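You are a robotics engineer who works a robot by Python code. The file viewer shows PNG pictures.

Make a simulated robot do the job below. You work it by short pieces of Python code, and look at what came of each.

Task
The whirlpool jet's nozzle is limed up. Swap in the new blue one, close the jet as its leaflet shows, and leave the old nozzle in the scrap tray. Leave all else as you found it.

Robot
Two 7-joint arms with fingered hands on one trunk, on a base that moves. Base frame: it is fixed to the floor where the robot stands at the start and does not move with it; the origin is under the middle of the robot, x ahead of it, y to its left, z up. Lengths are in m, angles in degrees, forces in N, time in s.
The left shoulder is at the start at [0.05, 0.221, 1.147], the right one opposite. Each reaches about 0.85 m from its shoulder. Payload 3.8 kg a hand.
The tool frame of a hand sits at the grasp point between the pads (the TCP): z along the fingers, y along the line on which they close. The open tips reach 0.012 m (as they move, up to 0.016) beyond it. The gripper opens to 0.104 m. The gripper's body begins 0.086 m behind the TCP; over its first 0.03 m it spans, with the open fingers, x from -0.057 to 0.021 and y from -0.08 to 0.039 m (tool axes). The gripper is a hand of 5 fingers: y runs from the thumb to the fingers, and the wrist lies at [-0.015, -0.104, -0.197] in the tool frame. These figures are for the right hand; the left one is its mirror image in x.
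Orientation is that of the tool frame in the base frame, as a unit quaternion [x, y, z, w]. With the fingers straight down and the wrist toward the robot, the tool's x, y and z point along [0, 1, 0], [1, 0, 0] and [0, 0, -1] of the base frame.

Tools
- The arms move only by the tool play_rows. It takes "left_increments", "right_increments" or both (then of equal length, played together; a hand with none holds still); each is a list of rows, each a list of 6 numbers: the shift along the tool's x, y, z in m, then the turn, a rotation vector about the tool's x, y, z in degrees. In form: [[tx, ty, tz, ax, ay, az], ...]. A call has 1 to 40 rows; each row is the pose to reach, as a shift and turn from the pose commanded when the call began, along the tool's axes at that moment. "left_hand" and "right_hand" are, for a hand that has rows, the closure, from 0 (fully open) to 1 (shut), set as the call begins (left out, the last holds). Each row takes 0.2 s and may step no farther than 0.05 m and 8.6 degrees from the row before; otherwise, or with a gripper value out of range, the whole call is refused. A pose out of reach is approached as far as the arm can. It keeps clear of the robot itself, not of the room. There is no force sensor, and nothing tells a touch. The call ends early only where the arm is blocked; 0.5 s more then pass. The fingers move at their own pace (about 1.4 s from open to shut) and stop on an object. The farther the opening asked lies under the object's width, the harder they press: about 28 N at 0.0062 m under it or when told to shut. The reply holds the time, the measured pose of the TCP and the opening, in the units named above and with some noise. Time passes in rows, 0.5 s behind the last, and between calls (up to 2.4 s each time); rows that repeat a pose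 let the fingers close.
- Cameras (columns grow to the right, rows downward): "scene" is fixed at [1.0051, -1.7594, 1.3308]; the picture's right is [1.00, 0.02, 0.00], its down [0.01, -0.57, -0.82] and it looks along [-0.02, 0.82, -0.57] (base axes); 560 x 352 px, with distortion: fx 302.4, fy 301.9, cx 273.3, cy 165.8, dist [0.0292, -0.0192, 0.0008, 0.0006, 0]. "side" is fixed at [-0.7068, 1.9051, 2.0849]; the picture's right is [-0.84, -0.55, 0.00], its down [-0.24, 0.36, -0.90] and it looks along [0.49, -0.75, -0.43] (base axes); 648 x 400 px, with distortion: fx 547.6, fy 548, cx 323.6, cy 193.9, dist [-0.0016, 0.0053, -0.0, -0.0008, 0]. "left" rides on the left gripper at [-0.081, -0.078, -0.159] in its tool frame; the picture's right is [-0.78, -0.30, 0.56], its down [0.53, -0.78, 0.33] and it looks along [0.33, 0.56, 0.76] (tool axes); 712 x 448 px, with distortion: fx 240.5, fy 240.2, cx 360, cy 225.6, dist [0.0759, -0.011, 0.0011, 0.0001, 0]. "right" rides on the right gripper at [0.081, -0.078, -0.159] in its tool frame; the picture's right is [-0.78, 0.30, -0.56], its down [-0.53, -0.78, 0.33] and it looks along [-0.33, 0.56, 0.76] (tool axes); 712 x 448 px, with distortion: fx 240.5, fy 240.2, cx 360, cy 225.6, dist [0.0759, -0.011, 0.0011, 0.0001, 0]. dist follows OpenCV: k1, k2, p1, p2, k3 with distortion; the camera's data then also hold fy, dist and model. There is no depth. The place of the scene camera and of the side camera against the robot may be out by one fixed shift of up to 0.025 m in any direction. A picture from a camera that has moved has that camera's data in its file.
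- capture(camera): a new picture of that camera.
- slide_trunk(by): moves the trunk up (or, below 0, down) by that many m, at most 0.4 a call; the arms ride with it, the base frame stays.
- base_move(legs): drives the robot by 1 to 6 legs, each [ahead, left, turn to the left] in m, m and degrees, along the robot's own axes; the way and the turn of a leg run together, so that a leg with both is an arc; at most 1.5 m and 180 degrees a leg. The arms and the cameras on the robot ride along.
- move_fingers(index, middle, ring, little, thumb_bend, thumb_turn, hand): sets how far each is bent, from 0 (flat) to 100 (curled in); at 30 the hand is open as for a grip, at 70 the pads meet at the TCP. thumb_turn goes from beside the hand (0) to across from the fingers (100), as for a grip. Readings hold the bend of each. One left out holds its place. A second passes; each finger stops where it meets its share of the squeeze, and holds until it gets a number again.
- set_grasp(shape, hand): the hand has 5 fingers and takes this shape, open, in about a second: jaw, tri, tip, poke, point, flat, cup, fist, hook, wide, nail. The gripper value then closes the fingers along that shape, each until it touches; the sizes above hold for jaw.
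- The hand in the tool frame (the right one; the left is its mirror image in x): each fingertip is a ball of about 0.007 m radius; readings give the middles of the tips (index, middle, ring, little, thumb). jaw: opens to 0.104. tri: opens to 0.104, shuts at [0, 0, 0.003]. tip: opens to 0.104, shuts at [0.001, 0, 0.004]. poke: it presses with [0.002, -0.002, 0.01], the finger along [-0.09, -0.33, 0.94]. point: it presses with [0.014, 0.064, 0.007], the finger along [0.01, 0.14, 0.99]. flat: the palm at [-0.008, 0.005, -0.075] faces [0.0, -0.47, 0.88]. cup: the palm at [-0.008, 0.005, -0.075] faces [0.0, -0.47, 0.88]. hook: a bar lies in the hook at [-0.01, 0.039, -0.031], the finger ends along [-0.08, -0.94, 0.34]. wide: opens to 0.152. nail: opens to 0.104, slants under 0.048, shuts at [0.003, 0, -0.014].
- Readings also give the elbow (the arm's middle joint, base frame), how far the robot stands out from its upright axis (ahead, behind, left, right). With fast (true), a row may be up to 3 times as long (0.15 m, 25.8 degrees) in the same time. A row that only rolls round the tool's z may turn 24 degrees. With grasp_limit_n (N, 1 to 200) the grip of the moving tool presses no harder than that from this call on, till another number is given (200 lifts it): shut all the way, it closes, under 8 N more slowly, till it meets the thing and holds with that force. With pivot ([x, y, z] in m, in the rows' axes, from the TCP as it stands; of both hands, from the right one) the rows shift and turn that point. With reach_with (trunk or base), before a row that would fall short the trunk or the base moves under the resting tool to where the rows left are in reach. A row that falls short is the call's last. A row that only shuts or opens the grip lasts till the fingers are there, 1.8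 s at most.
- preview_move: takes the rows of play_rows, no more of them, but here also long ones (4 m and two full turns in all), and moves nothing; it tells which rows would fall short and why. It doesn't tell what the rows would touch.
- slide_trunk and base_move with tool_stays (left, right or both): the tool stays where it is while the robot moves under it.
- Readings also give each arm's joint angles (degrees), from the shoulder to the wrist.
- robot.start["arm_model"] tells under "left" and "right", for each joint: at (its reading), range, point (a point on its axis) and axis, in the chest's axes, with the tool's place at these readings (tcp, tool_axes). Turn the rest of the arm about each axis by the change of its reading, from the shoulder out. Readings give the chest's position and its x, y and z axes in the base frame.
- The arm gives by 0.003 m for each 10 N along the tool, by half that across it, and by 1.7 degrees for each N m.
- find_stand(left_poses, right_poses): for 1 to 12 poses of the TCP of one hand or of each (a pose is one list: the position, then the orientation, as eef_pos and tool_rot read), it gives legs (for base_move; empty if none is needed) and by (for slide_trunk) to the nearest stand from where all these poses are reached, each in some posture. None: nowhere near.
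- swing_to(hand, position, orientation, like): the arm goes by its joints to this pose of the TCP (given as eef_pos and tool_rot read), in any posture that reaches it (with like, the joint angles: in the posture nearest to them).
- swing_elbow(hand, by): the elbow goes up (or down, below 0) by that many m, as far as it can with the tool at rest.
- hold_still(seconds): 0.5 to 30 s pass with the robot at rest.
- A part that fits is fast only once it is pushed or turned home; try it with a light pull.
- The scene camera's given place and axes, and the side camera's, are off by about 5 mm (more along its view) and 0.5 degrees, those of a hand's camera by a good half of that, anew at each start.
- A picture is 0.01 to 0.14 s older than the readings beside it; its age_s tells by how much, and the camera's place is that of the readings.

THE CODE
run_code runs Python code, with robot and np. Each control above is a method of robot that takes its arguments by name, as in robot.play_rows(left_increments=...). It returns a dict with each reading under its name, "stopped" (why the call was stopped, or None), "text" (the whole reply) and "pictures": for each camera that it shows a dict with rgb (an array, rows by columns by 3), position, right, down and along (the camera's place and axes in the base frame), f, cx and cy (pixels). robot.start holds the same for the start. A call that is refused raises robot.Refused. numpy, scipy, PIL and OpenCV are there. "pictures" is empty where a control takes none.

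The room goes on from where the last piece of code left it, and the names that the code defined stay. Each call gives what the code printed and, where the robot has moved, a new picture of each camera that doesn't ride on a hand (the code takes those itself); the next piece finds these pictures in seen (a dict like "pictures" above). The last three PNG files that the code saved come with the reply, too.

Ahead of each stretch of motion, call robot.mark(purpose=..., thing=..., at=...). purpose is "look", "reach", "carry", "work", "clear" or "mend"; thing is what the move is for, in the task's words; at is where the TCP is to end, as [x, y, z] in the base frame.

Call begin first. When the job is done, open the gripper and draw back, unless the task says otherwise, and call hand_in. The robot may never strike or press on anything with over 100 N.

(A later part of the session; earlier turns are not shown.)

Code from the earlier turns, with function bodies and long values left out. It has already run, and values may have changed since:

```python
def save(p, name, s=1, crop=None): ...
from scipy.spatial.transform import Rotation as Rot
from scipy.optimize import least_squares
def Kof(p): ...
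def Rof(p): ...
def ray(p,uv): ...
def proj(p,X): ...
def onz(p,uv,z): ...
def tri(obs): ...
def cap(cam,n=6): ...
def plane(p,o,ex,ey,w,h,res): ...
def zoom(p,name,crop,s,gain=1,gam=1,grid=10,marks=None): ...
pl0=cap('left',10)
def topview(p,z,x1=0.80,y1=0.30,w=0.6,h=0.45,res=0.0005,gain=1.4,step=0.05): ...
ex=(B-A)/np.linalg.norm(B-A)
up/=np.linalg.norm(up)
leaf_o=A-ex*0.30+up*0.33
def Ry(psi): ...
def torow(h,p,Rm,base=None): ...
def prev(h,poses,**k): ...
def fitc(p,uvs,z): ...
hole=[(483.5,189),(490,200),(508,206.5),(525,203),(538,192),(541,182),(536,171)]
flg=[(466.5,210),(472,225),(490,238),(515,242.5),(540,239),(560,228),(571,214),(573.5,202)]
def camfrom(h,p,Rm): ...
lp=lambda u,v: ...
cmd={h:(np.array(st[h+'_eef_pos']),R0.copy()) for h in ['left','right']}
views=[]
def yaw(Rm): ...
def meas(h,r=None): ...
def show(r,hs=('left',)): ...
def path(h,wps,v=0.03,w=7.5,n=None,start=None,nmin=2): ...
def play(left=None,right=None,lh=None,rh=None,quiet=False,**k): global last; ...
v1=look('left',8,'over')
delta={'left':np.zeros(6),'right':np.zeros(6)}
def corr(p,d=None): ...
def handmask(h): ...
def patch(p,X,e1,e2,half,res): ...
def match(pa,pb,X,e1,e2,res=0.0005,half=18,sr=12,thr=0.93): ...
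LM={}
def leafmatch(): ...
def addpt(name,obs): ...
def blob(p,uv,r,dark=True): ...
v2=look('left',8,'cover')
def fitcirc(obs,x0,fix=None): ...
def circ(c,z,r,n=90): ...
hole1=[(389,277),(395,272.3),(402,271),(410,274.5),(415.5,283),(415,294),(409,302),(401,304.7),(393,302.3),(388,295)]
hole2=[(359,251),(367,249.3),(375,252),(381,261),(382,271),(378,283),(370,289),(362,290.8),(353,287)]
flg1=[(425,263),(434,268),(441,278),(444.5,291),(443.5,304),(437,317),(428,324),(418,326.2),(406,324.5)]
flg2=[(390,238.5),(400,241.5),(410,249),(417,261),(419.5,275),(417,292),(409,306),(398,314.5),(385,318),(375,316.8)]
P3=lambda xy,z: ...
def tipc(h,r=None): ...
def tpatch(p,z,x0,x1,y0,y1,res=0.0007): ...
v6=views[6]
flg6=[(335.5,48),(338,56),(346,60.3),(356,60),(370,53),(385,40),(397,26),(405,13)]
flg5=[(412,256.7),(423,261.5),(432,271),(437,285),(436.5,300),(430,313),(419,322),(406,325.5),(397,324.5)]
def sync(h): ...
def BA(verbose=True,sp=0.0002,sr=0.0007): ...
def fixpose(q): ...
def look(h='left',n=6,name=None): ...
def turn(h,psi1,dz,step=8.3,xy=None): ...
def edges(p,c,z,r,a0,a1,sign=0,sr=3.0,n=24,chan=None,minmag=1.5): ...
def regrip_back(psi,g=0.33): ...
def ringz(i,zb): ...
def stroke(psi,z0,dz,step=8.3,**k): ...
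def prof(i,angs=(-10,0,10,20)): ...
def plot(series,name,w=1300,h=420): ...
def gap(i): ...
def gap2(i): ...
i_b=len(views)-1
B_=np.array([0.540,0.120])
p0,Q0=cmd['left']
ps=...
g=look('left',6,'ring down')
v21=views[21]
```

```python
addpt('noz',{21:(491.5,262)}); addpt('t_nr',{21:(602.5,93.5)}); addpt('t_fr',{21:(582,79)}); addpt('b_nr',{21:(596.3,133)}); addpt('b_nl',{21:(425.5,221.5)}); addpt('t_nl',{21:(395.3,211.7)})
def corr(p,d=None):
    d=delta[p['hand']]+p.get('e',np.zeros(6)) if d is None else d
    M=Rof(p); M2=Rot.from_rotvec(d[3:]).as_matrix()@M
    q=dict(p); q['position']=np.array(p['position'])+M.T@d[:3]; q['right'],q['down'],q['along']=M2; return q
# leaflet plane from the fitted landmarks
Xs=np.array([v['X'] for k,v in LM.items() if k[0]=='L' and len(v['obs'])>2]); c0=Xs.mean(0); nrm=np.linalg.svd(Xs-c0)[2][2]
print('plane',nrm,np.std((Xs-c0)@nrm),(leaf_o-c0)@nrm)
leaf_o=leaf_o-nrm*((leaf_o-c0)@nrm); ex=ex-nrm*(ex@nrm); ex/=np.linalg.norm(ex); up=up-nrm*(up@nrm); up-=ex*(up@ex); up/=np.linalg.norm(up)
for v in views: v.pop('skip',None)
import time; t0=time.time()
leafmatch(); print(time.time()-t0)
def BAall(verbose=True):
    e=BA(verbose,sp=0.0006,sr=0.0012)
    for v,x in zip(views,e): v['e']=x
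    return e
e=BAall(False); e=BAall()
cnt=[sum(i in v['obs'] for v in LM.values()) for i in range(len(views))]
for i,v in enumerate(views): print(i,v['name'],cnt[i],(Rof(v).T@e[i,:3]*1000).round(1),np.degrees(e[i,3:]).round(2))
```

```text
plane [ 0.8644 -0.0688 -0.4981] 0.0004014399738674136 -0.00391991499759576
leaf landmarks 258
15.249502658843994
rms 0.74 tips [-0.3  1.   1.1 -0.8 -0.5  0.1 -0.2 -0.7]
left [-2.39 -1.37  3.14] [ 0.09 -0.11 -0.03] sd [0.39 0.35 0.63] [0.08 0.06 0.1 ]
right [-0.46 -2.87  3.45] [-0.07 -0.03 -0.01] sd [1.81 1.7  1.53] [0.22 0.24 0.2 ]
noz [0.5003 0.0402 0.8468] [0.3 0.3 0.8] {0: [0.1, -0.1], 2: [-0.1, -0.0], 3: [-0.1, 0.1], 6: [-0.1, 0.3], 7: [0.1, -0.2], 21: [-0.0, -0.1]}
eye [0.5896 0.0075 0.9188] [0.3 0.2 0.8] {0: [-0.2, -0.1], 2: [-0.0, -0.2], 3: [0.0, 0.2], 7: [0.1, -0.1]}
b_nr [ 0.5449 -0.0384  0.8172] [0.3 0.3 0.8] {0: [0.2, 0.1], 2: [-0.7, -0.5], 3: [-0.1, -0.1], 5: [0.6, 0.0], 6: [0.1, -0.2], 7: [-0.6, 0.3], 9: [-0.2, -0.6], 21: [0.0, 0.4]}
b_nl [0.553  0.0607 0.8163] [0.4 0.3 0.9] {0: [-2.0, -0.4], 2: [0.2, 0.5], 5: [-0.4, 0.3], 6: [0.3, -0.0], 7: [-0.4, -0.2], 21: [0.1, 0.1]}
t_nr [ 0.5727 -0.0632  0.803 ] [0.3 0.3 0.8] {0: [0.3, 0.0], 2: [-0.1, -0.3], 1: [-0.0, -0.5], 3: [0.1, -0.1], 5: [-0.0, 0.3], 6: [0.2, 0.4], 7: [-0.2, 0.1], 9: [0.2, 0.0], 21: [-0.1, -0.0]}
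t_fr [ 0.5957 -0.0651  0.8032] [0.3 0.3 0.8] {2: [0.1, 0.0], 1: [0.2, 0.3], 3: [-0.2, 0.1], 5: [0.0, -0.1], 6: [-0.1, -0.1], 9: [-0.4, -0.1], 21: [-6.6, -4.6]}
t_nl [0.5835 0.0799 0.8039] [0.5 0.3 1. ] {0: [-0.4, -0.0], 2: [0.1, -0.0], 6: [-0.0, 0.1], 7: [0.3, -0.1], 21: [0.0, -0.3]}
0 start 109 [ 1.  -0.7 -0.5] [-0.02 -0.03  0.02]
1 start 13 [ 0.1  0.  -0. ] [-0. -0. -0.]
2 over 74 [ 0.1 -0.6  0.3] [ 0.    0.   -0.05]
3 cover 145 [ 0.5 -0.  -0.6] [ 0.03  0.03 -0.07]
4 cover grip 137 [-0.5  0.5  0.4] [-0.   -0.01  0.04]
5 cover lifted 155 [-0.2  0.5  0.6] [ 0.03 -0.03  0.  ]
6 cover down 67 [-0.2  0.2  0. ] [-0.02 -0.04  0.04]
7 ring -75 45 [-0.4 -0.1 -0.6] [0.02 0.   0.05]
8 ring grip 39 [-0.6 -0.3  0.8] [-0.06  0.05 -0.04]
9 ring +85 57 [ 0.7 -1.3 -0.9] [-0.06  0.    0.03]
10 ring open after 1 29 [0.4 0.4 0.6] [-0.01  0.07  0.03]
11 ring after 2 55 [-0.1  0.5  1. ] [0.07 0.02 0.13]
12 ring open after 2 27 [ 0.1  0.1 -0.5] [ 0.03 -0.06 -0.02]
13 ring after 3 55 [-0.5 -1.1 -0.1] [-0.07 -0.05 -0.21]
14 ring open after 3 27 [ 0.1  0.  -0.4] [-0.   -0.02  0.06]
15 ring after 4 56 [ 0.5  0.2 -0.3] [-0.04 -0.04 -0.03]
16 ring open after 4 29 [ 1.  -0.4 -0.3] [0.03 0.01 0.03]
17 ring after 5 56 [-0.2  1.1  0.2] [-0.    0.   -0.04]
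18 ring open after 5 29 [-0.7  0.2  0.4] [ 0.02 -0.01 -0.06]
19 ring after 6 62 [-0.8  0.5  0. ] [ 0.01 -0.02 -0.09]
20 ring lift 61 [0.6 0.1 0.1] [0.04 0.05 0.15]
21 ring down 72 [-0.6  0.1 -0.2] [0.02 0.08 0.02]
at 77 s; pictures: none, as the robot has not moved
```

```python
del LM[('P','t_fr')]['obs'][21]; del LM[('P','b_nl')]['obs'][0]
e=BAall(False)
rim_in=[(398.7,66),(400,73),(405,78.3),(413,80),(425,78),(440,71),(455,59.5),(467,45),(474,32),(476,22),(473,13.5)]
rim_out=[(394.5,72),(397,79),(403,83.2),(412,84.3),(480.5,24),(481.5,17),(479,10),(472,5.5),(465,5)]
flg21=[(384.3,100),(387,112),(394,123),(404,128.5),(416,129.3),(435,126),(455,118),(475,106),(495,89),(510,71),(520,53),(524,38),(523,25),(518,16),(510,11)]
fl=[(pl0,flg),(v1,flg1),(v2,flg2),(views[5],flg5),(v6,flg6),(v21,flg21)]
x,s=fitcirc(fl,[.589,.007,.88,.034]); print('flange',x,s)
print('hole',fitcirc([(pl0,hole),(v1,hole1),(v2,hole2)],[.588,.006,.905,.016]))
print(LM[('P','eye')]['X'],LM[('P','noz')]['X'])
AX=np.array([0.5896,0.0073])
print('rim in',fitcirc([(v21,rim_in)],[0,0,.892,.017],fix=[AX[0],AX[1],None,None]))
print('rim in free',fitcirc([(v21,rim_in)],[.59,.007,.892,.017],fix=[None,None,0.8925,None]))
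print('rim out',fitcirc([(v21,rim_out)],[0,0,.892,.02],fix=[AX[0],AX[1],None,None]))
print('spout base',fitcirc([(v21,[(407,45),(412,46.7),(422,44.5),(435,36),(445,26),(451,17),(452.7,8)])],[0,0,.905,.011],fix=[AX[0],AX[1],None,None]))
print('spout top',fitcirc([(v21,[(391.5,11),(397,15.7),(405,14),(415,8),(422,1)])],[0,0,.918,.011],fix=[AX[0],AX[1],None,0.0105]))
N=LM[('P','noz')]['X']
print('noz top',fitcirc([(v21,[(475.7,262),(480,253),(492,248.3),(502,252),(506.5,262),(502,272),(492,275),(481,271)])],[0,0,.847,.007],fix=[N[0],N[1],N[2],None]))
print('stem foot',fitcirc([(v21,[(490,282),(500,285.5),(509,282.5),(514,274)]),(v6,[(407.5,172),(412,174.5),(419,171),(422.5,164)])],[0,0,.82,.007],fix=[N[0],N[1],None,None]))
print('collar',fitcirc([(v21,[(478.5,274),(485,286),(502,291.7),(515,288),(521.7,275),(517,263)]),(v6,[(402.5,171),(406,177),(413,178.3),(422,174),(427,165),(423,157)])],[0,0,.82,.009],fix=[N[0],N[1],None,None]))
hold_top=[(v21,[(455,272),(465,247),(500,233.3),(530,241),(550,260),(557.7,282),(548,308),(515,319.5),(480,311),(462,294)]),(v6,[(400,194),(410,195.7),(422,193.5),(435,186),(443,175),(446.5,162),(441,148.5),(427,142.5)]),(pl0,[(517.7,328),(525,312),(548,304.3),(580,317),(599.5,347),(592,365),(572,372),(535,357)])]
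print('holder top',fitcirc(hold_top,[.5,.04,.82,.024]))
```

```text
flange [0.5896 0.0075 0.8799 0.0341] 0.43
hole (array([0.5896, 0.0075, 0.9083, 0.0162]), np.float64(0.25))
[0.5896 0.0075 0.9188] [0.5003 0.0402 0.8468]
rim in (array([0.5896, 0.0073, 0.8939, 0.018 ]), np.float64(0.3))
rim in free (array([0.5918, 0.0071, 0.8925, 0.0182]), np.float64(0.09))
rim out (array([0.5896, 0.0073, 0.8936, 0.0202]), np.float64(0.47))
spout base (array([0.5896, 0.0073, 0.9038, 0.0106]), np.float64(0.09))
spout top (array([0.5896, 0.0073, 0.9175, 0.0105]), np.float64(0.46))
noz top (array([0.5003, 0.0402, 0.8468, 0.0063]), np.float64(0.26))
stem foot (array([0.5003, 0.0402, 0.8215, 0.0069]), np.float64(0.29))
collar (array([0.5003, 0.0402, 0.8205, 0.0101]), np.float64(0.21))
holder top (array([0.5002, 0.0401, 0.8176, 0.0237]), np.float64(0.29))
at 77 s; pictures: none, as the robot has not moved
```

```python
AX=np.array([0.5896,0.0075])
ring_pose=cmd['left']
robot.mark(purpose='clear',thing="the black ring",at=[0.54,0.12,0.86])
r=play(left=[cmd['left']]+path('left',[(P3(B_,0.862),0)],n=3),lh=0.33,quiet=True)
robot.mark(purpose='reach',thing="the jet's ball with the spout",at=[0.589,0.0075,0.9165])
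ps=path('left',[((0.548,0.10,0.925),-8),((0.580,0.025,0.948),-26),(P3(AX-[0.0008,0],0.935),-30),(P3(AX-[0.0008,0],0.9168),-30)],v=0.025)
r=play(left=ps,lh=0.55)
def locate(i,verbose=True):
    """correct one view by the known leaflet landmarks (and any hand-picked points)"""
    p=views[i]
    for it in range(2):
        for k,L_ in LM.items():
            if k[0]!='L': continue
            X=lp(k[1],k[2]); ref=[j for j in L_['obs'] if j!=i]; a=ref[0]
            L_['obs'].pop(i,None)
            Xa=L_['X']
            m=match(views[a],p,Xa,ex,-up,sr=8)
            if m is not None: L_['obs'][i]=m
        ks=[k for k in LM if i in LM[k]['obs']]; X=np.array([LM[k]['X'] for k in ks]); uv=np.array([LM[k]['obs'][i] for k in ks])
        if len(ks)<3: print('too few landmarks'); return
        f=lambda e: np.r_[((proj(corr(p,delta[p['hand']]+e*1e-3),X)-uv)/0.3).ravel(),e/np.array([.6]*3+[1.2]*3)]
        s=least_squares(f,np.zeros(6),loss='soft_l1',f_scale=1.5); p['e']=s.x*1e-3
    q=corr(p); q0=corr(p,delta[p['hand']]); dR=Rof(q).T@Rof(q0)
    p['tcp_v']=q['position']+dR@(p['tcp']-q0['position']); p['Q_v']=dR@p['Q']
    if verbose: print('view',i,'landmarks',len(ks),'rms px %.2f'%(np.sqrt(np.mean(s.fun[:-6]**2))*0.3),'TCP by picture',p['tcp_v'],'reading',p['tcp'])
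    return p['tcp_v']
g=look('left',6,'ball pre'); locate(len(views)-1)
zoom(g,'a.png',(0,0,712,448),2,1.4,grid=50)
q=corr(g)
zoom(g,'b.png',(320,215,450,345),9,1.5,0.8,marks=[(proj(q,circ(AX,0.9188,0.0075,30)),(255,0,0)),(proj(q,circ(AX,0.894,0.018,50)),(0,255,0))])
```

```text
t 82.0 stopped None chest [0.0104, 0.0001, 1.1533]
left [0.5899 0.0053 0.9177] yaw -30.0 err mm [ 1.1 -2.2  0.9] rot err [-0.1  -0.06  0.  ] open 0.0461 bend [52.0, 52.0, 95.0, 96.0, 52.0, 100.0]
   joints [102.1, 29.1, -100.7, 89.6, 70.8, -50.4, 39.7] elbow [0.3182, 0.3366, 1.1607]
   tips [[-0.0074, 0.0299, 0.0046], [0.0089, 0.0299, 0.0037], [0.0252, -0.0068, -0.0552], [0.0372, -0.0079, -0.0615], [0.0002, -0.0304, 0.0029]]
view 22
view 22 landmarks 111 rms px 0.06 TCP by picture [0.5905 0.0059 0.917 ] reading [0.5899 0.0053 0.9177]
at 82 s; pictures: scene, side, a.png, b.png
```

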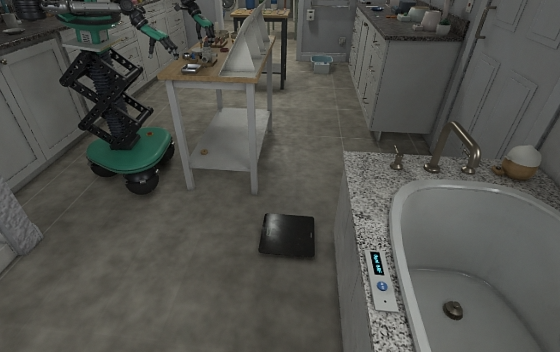

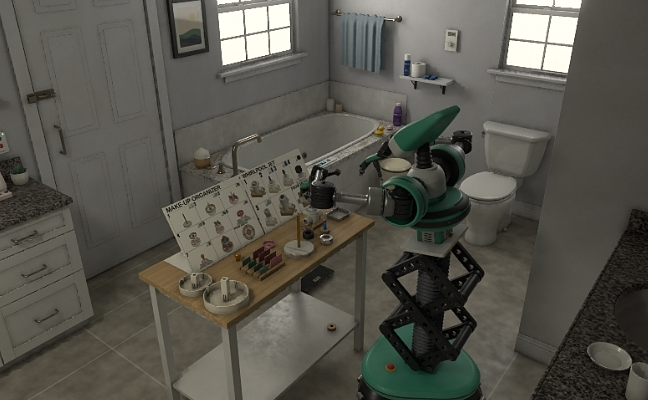

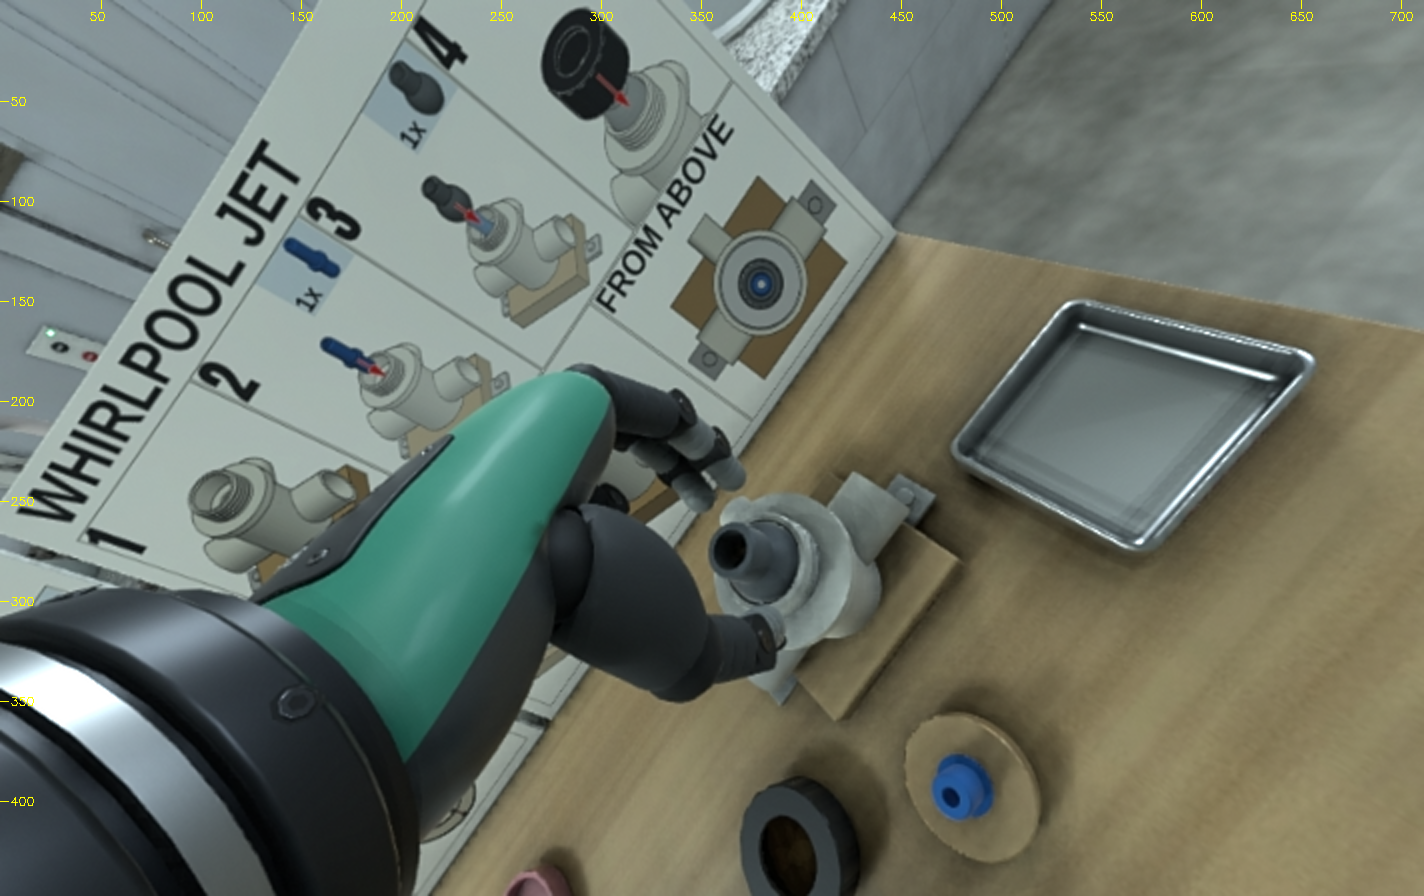

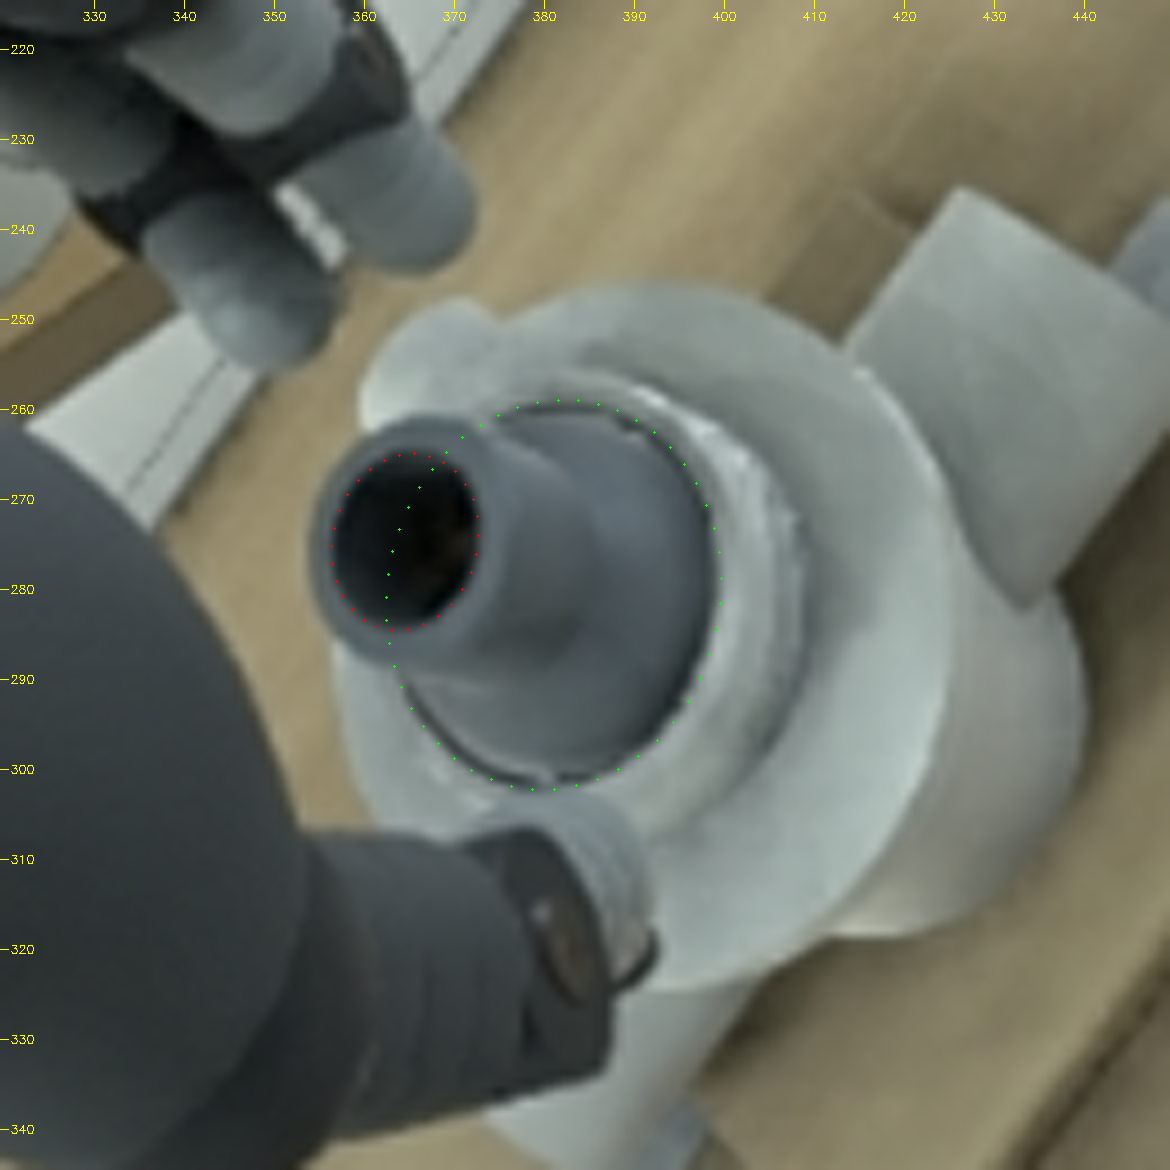

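```python
p0,Q0=cmd['left']
r=play(left=[(p0+[-0.0014,0.002,-0.0015],Q0)]*6,lh=1.0,grasp_limit_n=15)
g=look('left',6,'ball grip'); locate(len(views)-1); print(tipc('left'))
q=corr(g)
zoom(g,'b.png',(320,215,450,345),9,1.5,0.8,marks=[(proj(q,circ(AX,0.9188,0.0075,30)),(255,0,0)),(proj(q,circ(AX,0.894,0.018,50)),(0,255,0))])
```

```text
t 84.3 stopped None chest [0.0106, 0.0001, 1.1533]
left [0.5881 0.0087 0.915 ] yaw -30.0 err mm [ 0.7 -0.8 -0.3] rot err [-0.2  -0.11  0.  ] open 0.0152 bend [65.0, 65.0, 99.0, 100.0, 64.0, 100.0]
   joints [102.0, 29.6, -100.8, 90.5, 70.2, -50.3, 40.3] elbow [0.3179, 0.3406, 1.1628]
   tips [[-0.0085, 0.0127, 0.0038], [0.0104, 0.0142, 0.0044], [0.0251, -0.0068, -0.0625], [0.036, -0.0086, -0.0663], [0.0004, -0.0151, 0.0028]]
view 23
view 23 landmarks 113 rms px 0.07 TCP by picture [0.5883 0.0078 0.915 ] reading [0.5881 0.0087 0.915 ]
(array([0.5897, 0.01  , 0.9113]), np.float64(0.01590077226880047))
at 84 s; pictures: scene, side, b.png
```

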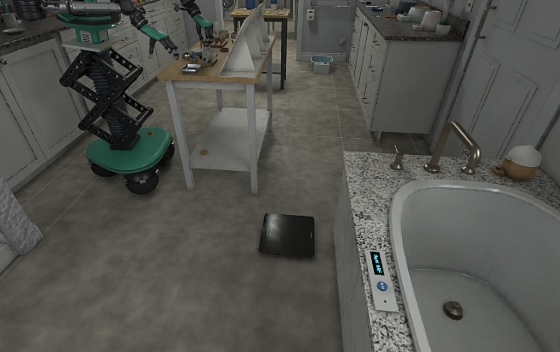

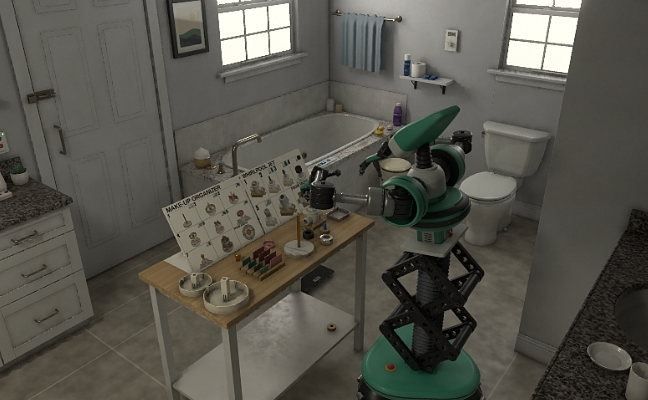

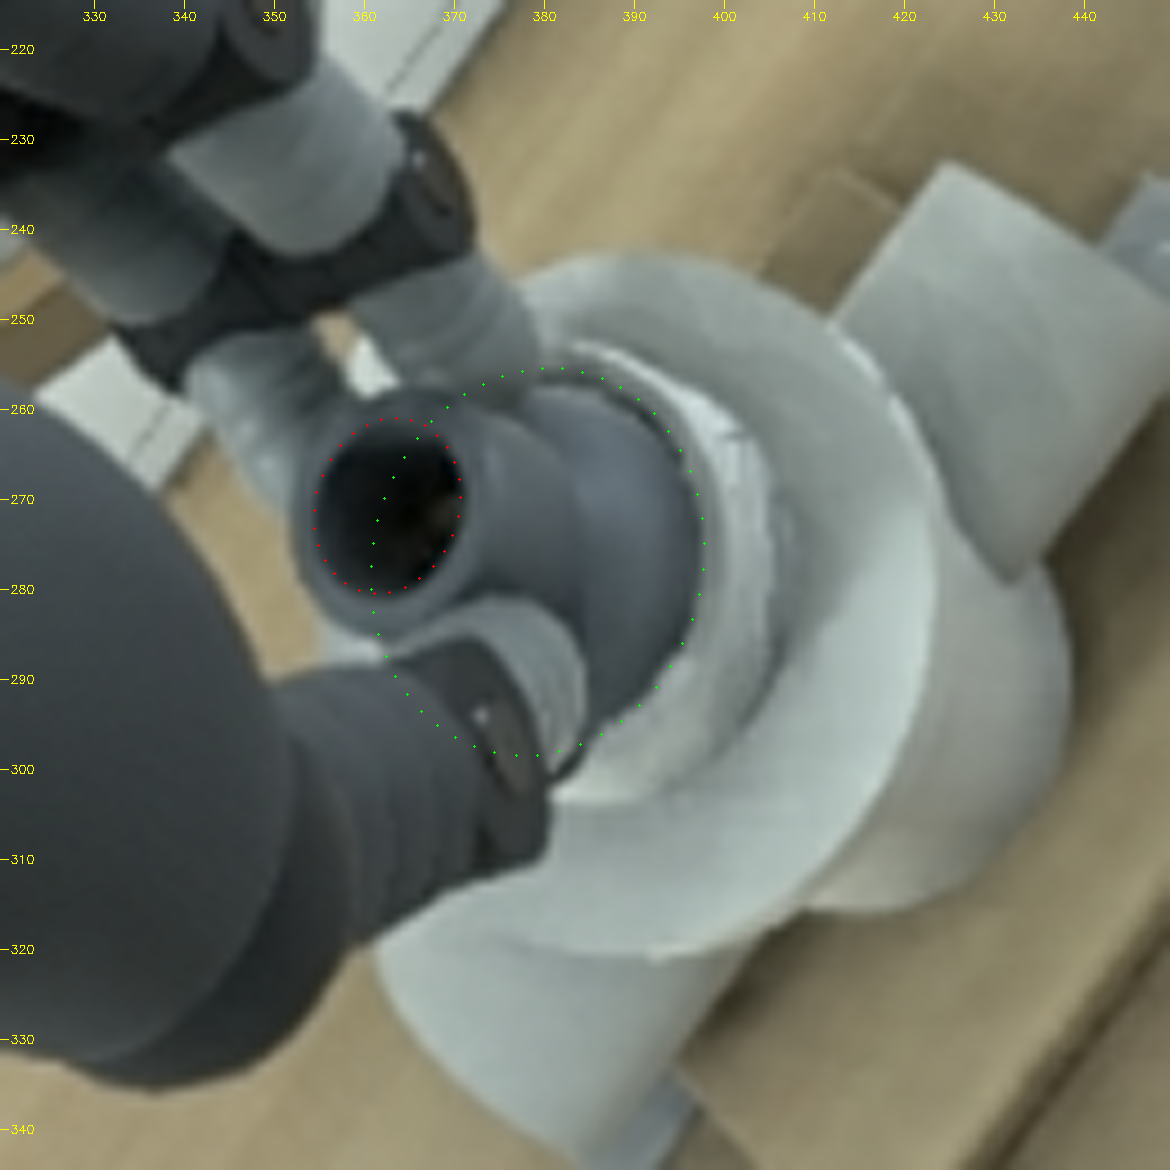

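```python
ball_cmd=cmd['left']; p0,Q0=ball_cmd
robot.mark(purpose='carry',thing="the ball with the spout, off the jet to the table",at=[0.465,-0.03,0.838])
r=play(left=[(p0+[0,0,d],Q0) for d in (0.003,0.008,0.015,0.024,0.034,0.043,0.048)])
g=look('left',6,'ball lifted'); locate(len(views)-1)
q=corr(g)
zoom(g,'b.png',(330,225,460,345),9,1.5,0.8,marks=[(proj(q,circ(AX,0.894,0.018,50)),(0,255,0))])
zoom(cap('scene',16),'a.png',(180,20,230,70),14,1.4)
```

```text
t 86.2 stopped None chest [0.0104, 0.0001, 1.1533]
left [0.5882 0.0081 0.964 ] yaw -30.0 err mm [ 0.8 -1.4  0.7] rot err [-0.1  -0.06  0.  ] open 0.0144 bend [65.0, 65.0, 100.0, 100.0, 64.0, 100.0]
   joints [105.2, 30.2, -97.3, 90.8, 74.7, -55.0, 37.5] elbow [0.3115, 0.3434, 1.1808]
   tips [[-0.0081, 0.0145, 0.003], [0.0097, 0.014, 0.0032], [0.0242, -0.0054, -0.0646], [0.037, -0.0058, -0.0699], [0.0004, -0.0151, 0.0028]]
view 24
view 24 landmarks 99 rms px 0.06 TCP by picture [0.588  0.0079 0.9634] reading [0.5882 0.0081 0.964 ]
at 86 s; pictures: scene, side, b.png, a.png
```

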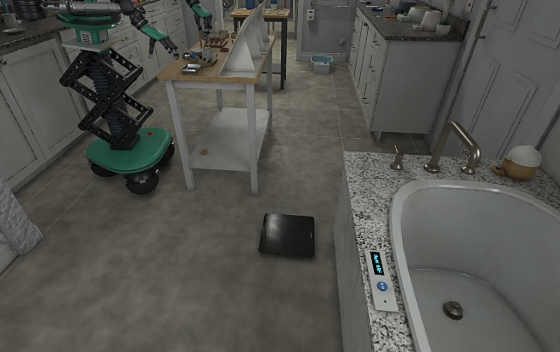

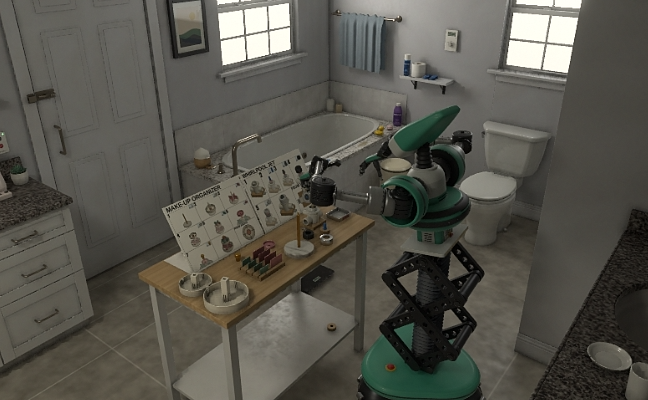

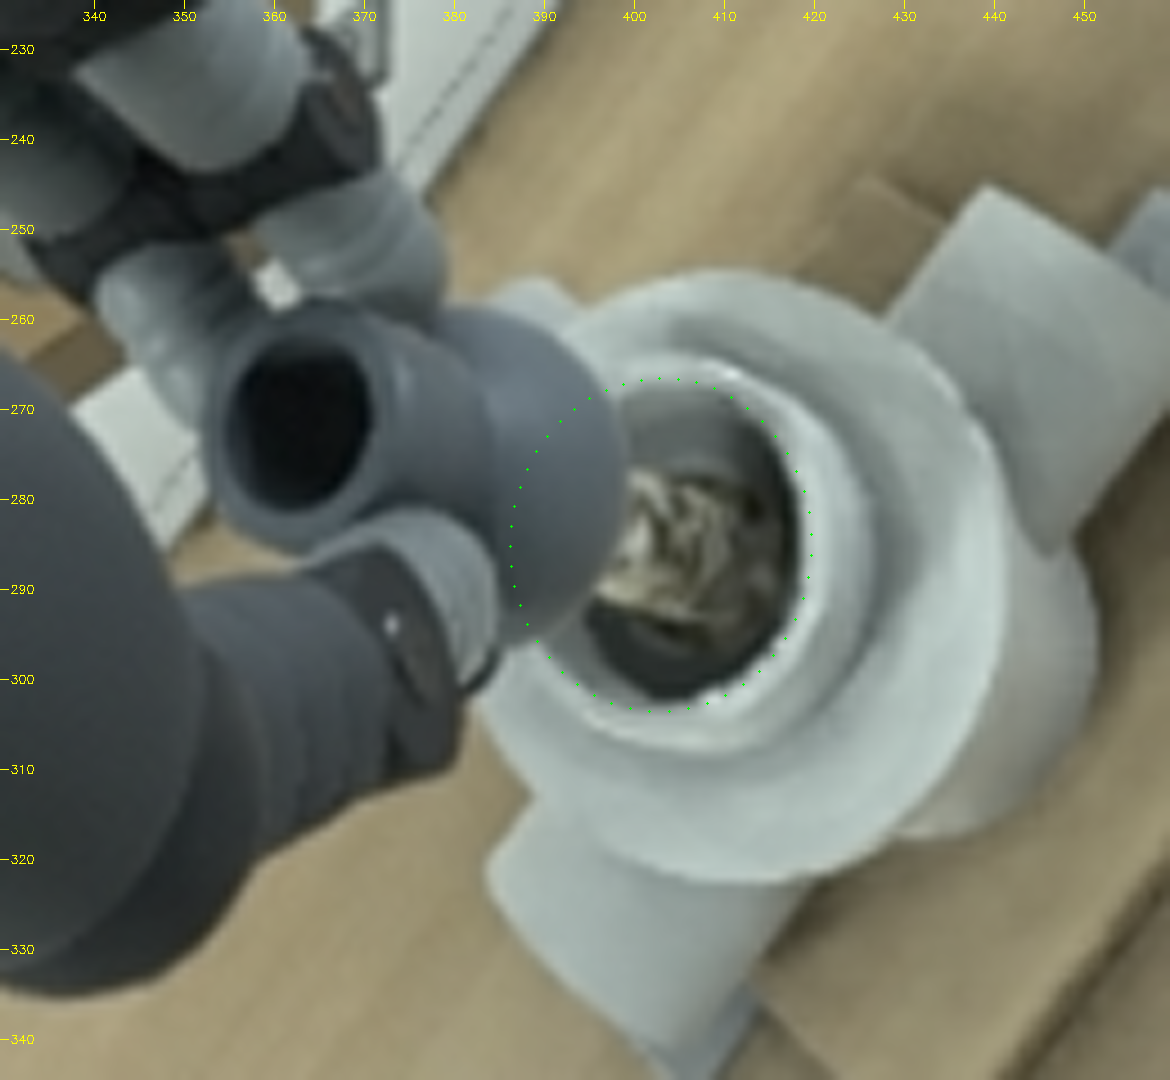

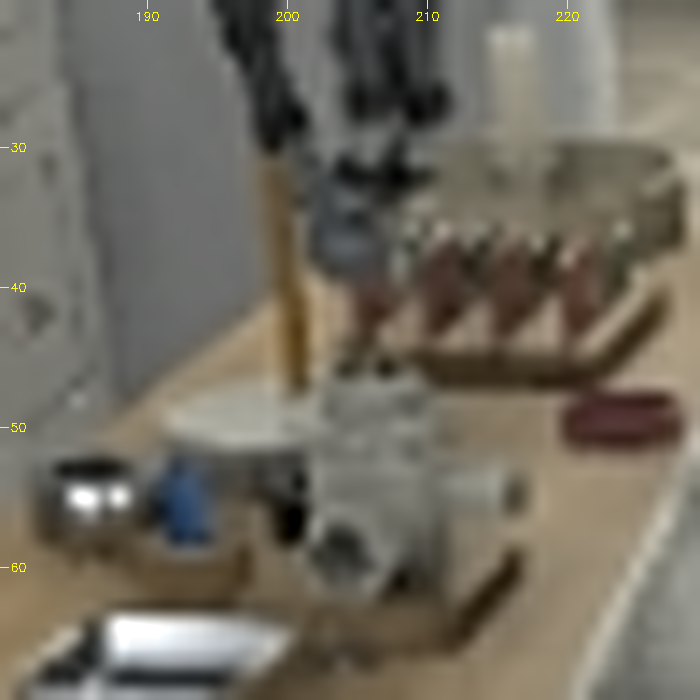

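```python
def fitsphere(p,uvs,xy):
    q=corr(p); D=np.array([ray(q,u) for u in uvs])
    f=lambda x: (np.linalg.norm(np.cross(np.array([xy[0],xy[1],x[0]])-q['position'],D),axis=1)-x[1])*1000
    s=least_squares(f,[0.89,0.016]); return s.x,np.std(s.fun)
print(fitsphere(v21,[(402.5,42),(401,52),(401.3,62),(403,70),(455,3.5),(462,8.5),(468,15),(472.5,23)],AX))
v24=views[24]; print(fitsphere(v24,[(381,258.5),(388,260),(395,265.5),(399,275),(398,285),(393,293),(388,296.3)],AX-[0.0003,0]))
for reg in [(0.44,0.50,-0.06,-0.0),(0.61,0.675,-0.18,-0.08)]:
  for i,j in [(2,21),(21,22),(7,21),(3,7),(6,22),(7,22),(6,7)]:
    zs=np.arange(0.792,0.81,0.0003); sc=[]
    for z in zs:
        a,m1=tpatch(views[i],z,*reg); b,m2=tpatch(views[j],z,*reg); m=m1&m2
        sc.append(np.corrcoef(a[m],b[m])[0,1] if m.sum()>500 else 0)
    print(reg,i,j,round(zs[np.argmax(sc)],4),round(max(sc),3),round(min(sc),3))
```

```text
(array([0.8912, 0.0164]), np.float64(0.12051525165622486))
(array([0.9378, 0.0159]), np.float64(0.3995899456643784))
(0.44, 0.5, -0.06, -0.0) 2 21 0.7995 0.743 0.616
(0.44, 0.5, -0.06, -0.0) 21 22 0.7995 0.717 0.536
(0.44, 0.5, -0.06, -0.0) 7 21 0.8019 0.759 0.656
(0.44, 0.5, -0.06, -0.0) 3 7 0.7998 0.963 0.791
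(0.44, 0.5, -0.06, -0.0) 6 22 0.8001 0.959 -0.159
(0.44, 0.5, -0.06, -0.0) 7 22 0.7995 0.979 0.885
(0.44, 0.5, -0.06, -0.0) 6 7 0.7998 0.957 -0.117
(0.61, 0.675, -0.18, -0.08) 2 21 0.8004 0.284 -0.052
(0.61, 0.675, -0.18, -0.08) 21 22 0.8088 0.319 -0.005
(0.61, 0.675, -0.18, -0.08) 7 21 0.8007 0.053 -0.066
(0.61, 0.675, -0.18, -0.08) 3 7 0.8043 0.068 0.02
(0.61, 0.675, -0.18, -0.08) 6 22 0.795 0 -0.235
(0.61, 0.675, -0.18, -0.08) 7 22 0.804 0.101 0.021
(0.61, 0.675, -0.18, -0.08) 6 7 0.7947 0.163 -0.028
at 86 s; pictures: none, as the robot has not moved
```

```python
C_=np.array([0.468,-0.030])
ps=path('left',[((0.53,-0.012,0.94),-30),(P3(C_+[0.003,0],0.875),-30),(P3(C_,0.845),-30)],v=0.028)+[(P3(C_,z),Ry(-30)) for z in (0.8405,0.838,0.8365)]
print(len(ps),prev('left',ps))
r=play(left=ps)
g=look('left',6,'ball down'); locate(len(views)-1)
zoom(g,'a.png',(0,0,712,448),2,1.4,grid=50)
zoom(g,'b.png',(330,225,460,345),9,1.5,0.8)
```

```text
12 every row is in reach
left fingertips at the last pose, as now bent (base frame): [[0.477, -0.045, 0.833], [0.485, -0.029, 0.833], [0.477, -0.007, 0.902], [0.482, 0.004, 0.907], [0.456, -0.023, 0.834]]
t 89.0 stopped None chest [0.0121, -0.0, 1.1506]
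left [ 0.4679 -0.031   0.8366] yaw -30.0 err mm [-0.1 -1.   0.1] rot err [-0.1  -0.06  0.  ] open 0.0143 bend [65.0, 65.0, 100.0, 100.0, 64.0, 100.0]
   joints [96.8, 29.9, -107.5, 111.4, 46.1, -54.8, 69.1] elbow [0.3148, 0.3425, 1.1311]
   tips [[-0.008, 0.013, 0.0032], [0.0097, 0.014, 0.0032], [0.0244, -0.0035, -0.0658], [0.0372, -0.006, -0.072], [0.0002, -0.0164, 0.0035]]
view 25
view 25 landmarks 114 rms px 0.10 TCP by picture [ 0.4691 -0.0311  0.8374] reading [ 0.4679 -0.031   0.8366]
at 89 s; pictures: scene, side, a.png, b.png
```

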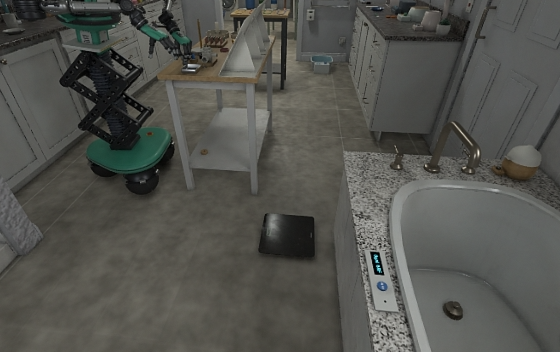

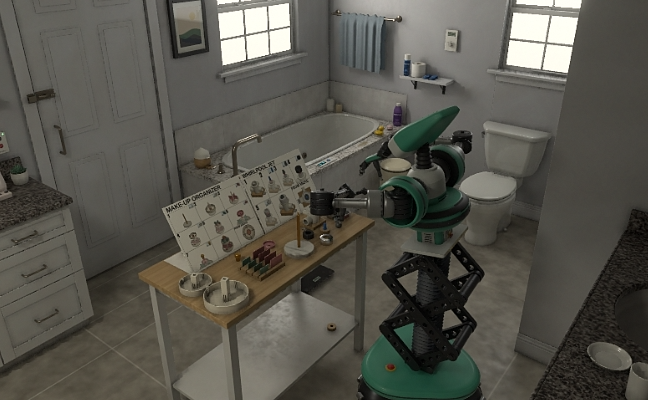

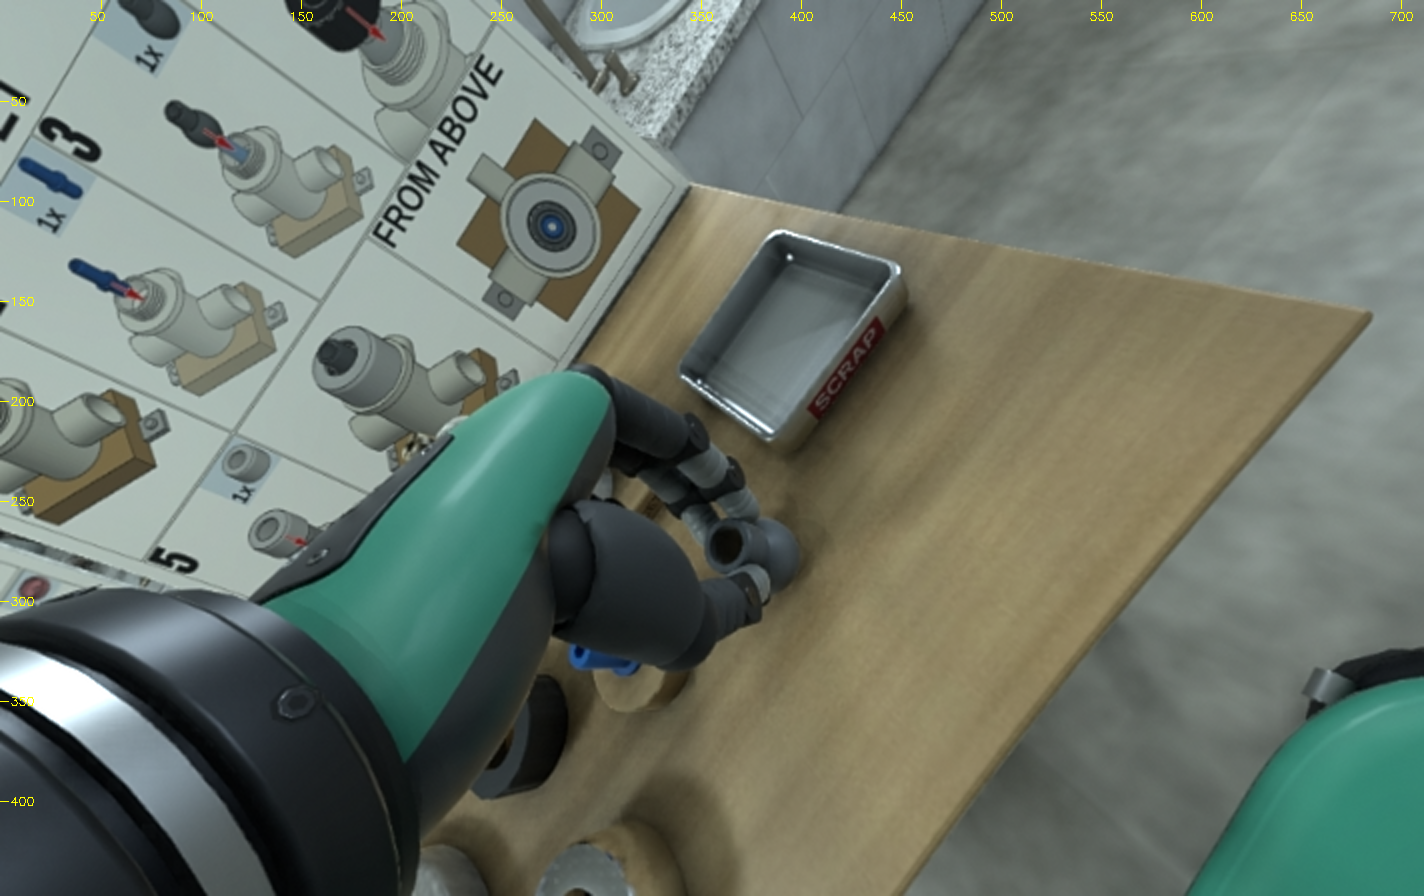

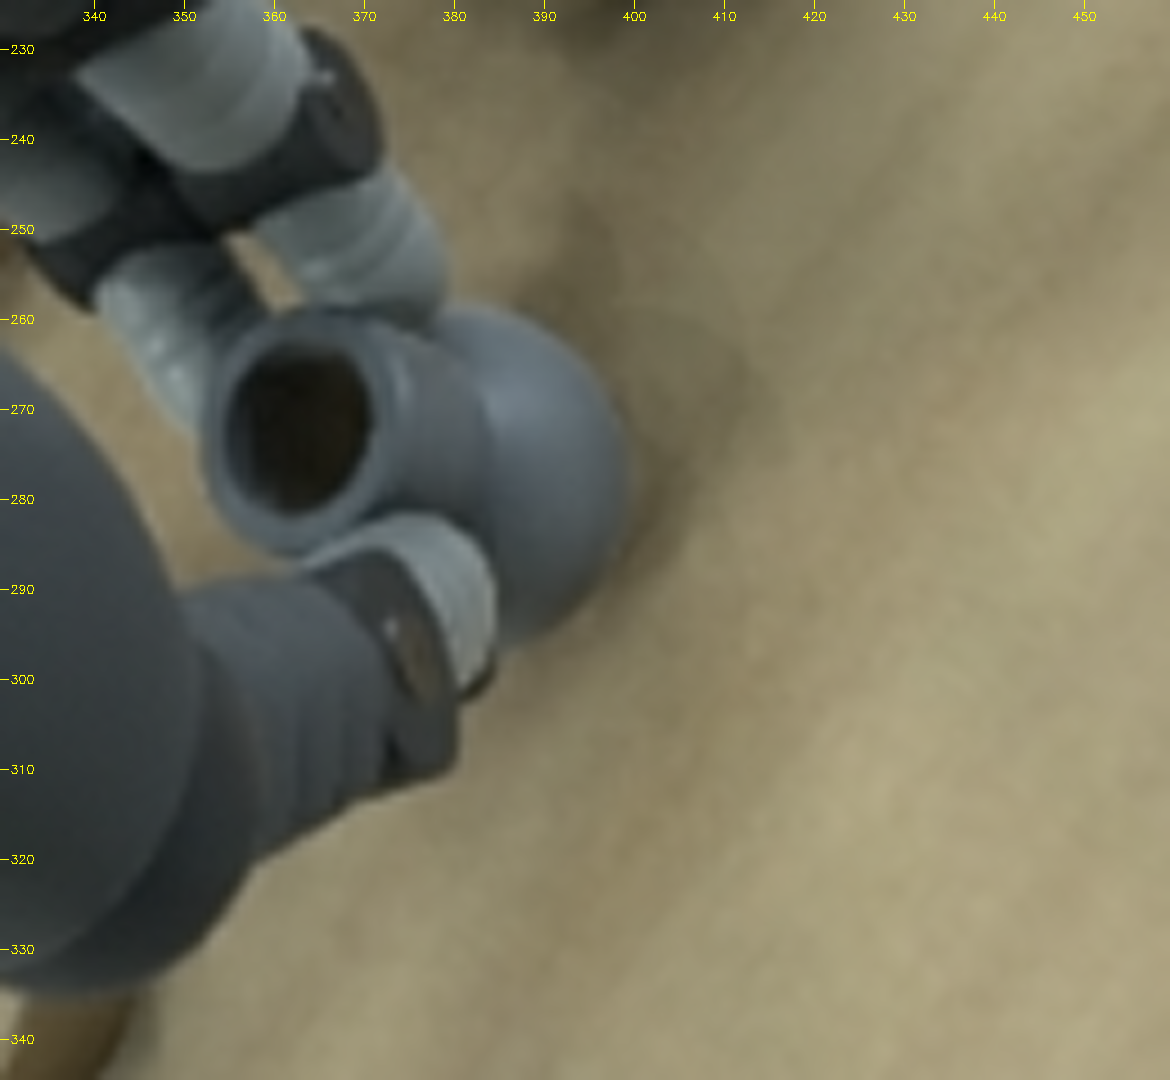

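```python
ballC_cmd=(P3(C_,0.8355),Ry(-30))
robot.mark(purpose='clear',thing="the ball with the spout",at=[0.468,-0.03,0.8355])
r=play(left=[ballC_cmd]*2,lh=0.6)
g=look('left',6,'ball released'); locate(len(views)-1)
zoom(g,'b.png',(330,225,460,345),9,1.5,0.8)
# the tray
tr=[(corr(views[22]),[(535,149.5),(657.5,178),(572,275.5),(476,226)]),(corr(views[25]),[(387,114),(451,133),(386,221.5),(339.5,186)]),(corr(views[7]),[(467,112),(485,182),(406,208),(398,142)])]
TR=np.array([tri([(q,u[k]) for q,u in tr])[0] for k in range(4)]); print(TR,TR.mean(0))
```

```text
t 89.8 stopped None chest [0.0121, 0.0001, 1.1506]
left [ 0.4713 -0.0313  0.8357] yaw -30.0 err mm [ 3.3 -1.3  0.2] rot err [-0.1  -0.06  0.  ] open 0.0196 bend [62.0, 63.0, 100.0, 100.0, 62.0, 100.0]
   joints [96.6, 29.9, -107.5, 111.3, 45.9, -54.7, 69.2] elbow [0.3187, 0.3424, 1.1288]
   tips [[-0.0094, 0.0166, 0.0047], [0.0098, 0.0158, 0.0045], [0.0244, -0.0035, -0.0658], [0.0372, -0.006, -0.072], [-0.0006, -0.0185, 0.0042]]
view 26
view 26 landmarks 114 rms px 0.10 TCP by picture [ 0.4692 -0.0312  0.836 ] reading [ 0.4713 -0.0313  0.8357]
[[ 0.5113 -0.1337  0.8753]
 [ 0.4862 -0.1473  0.8018]
 [ 0.5201 -0.0746  0.82  ]
 [ 0.5389 -0.0831  0.8792]] [ 0.5141 -0.1097  0.8441]
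at 90 s; pictures: scene, side, b.png
```

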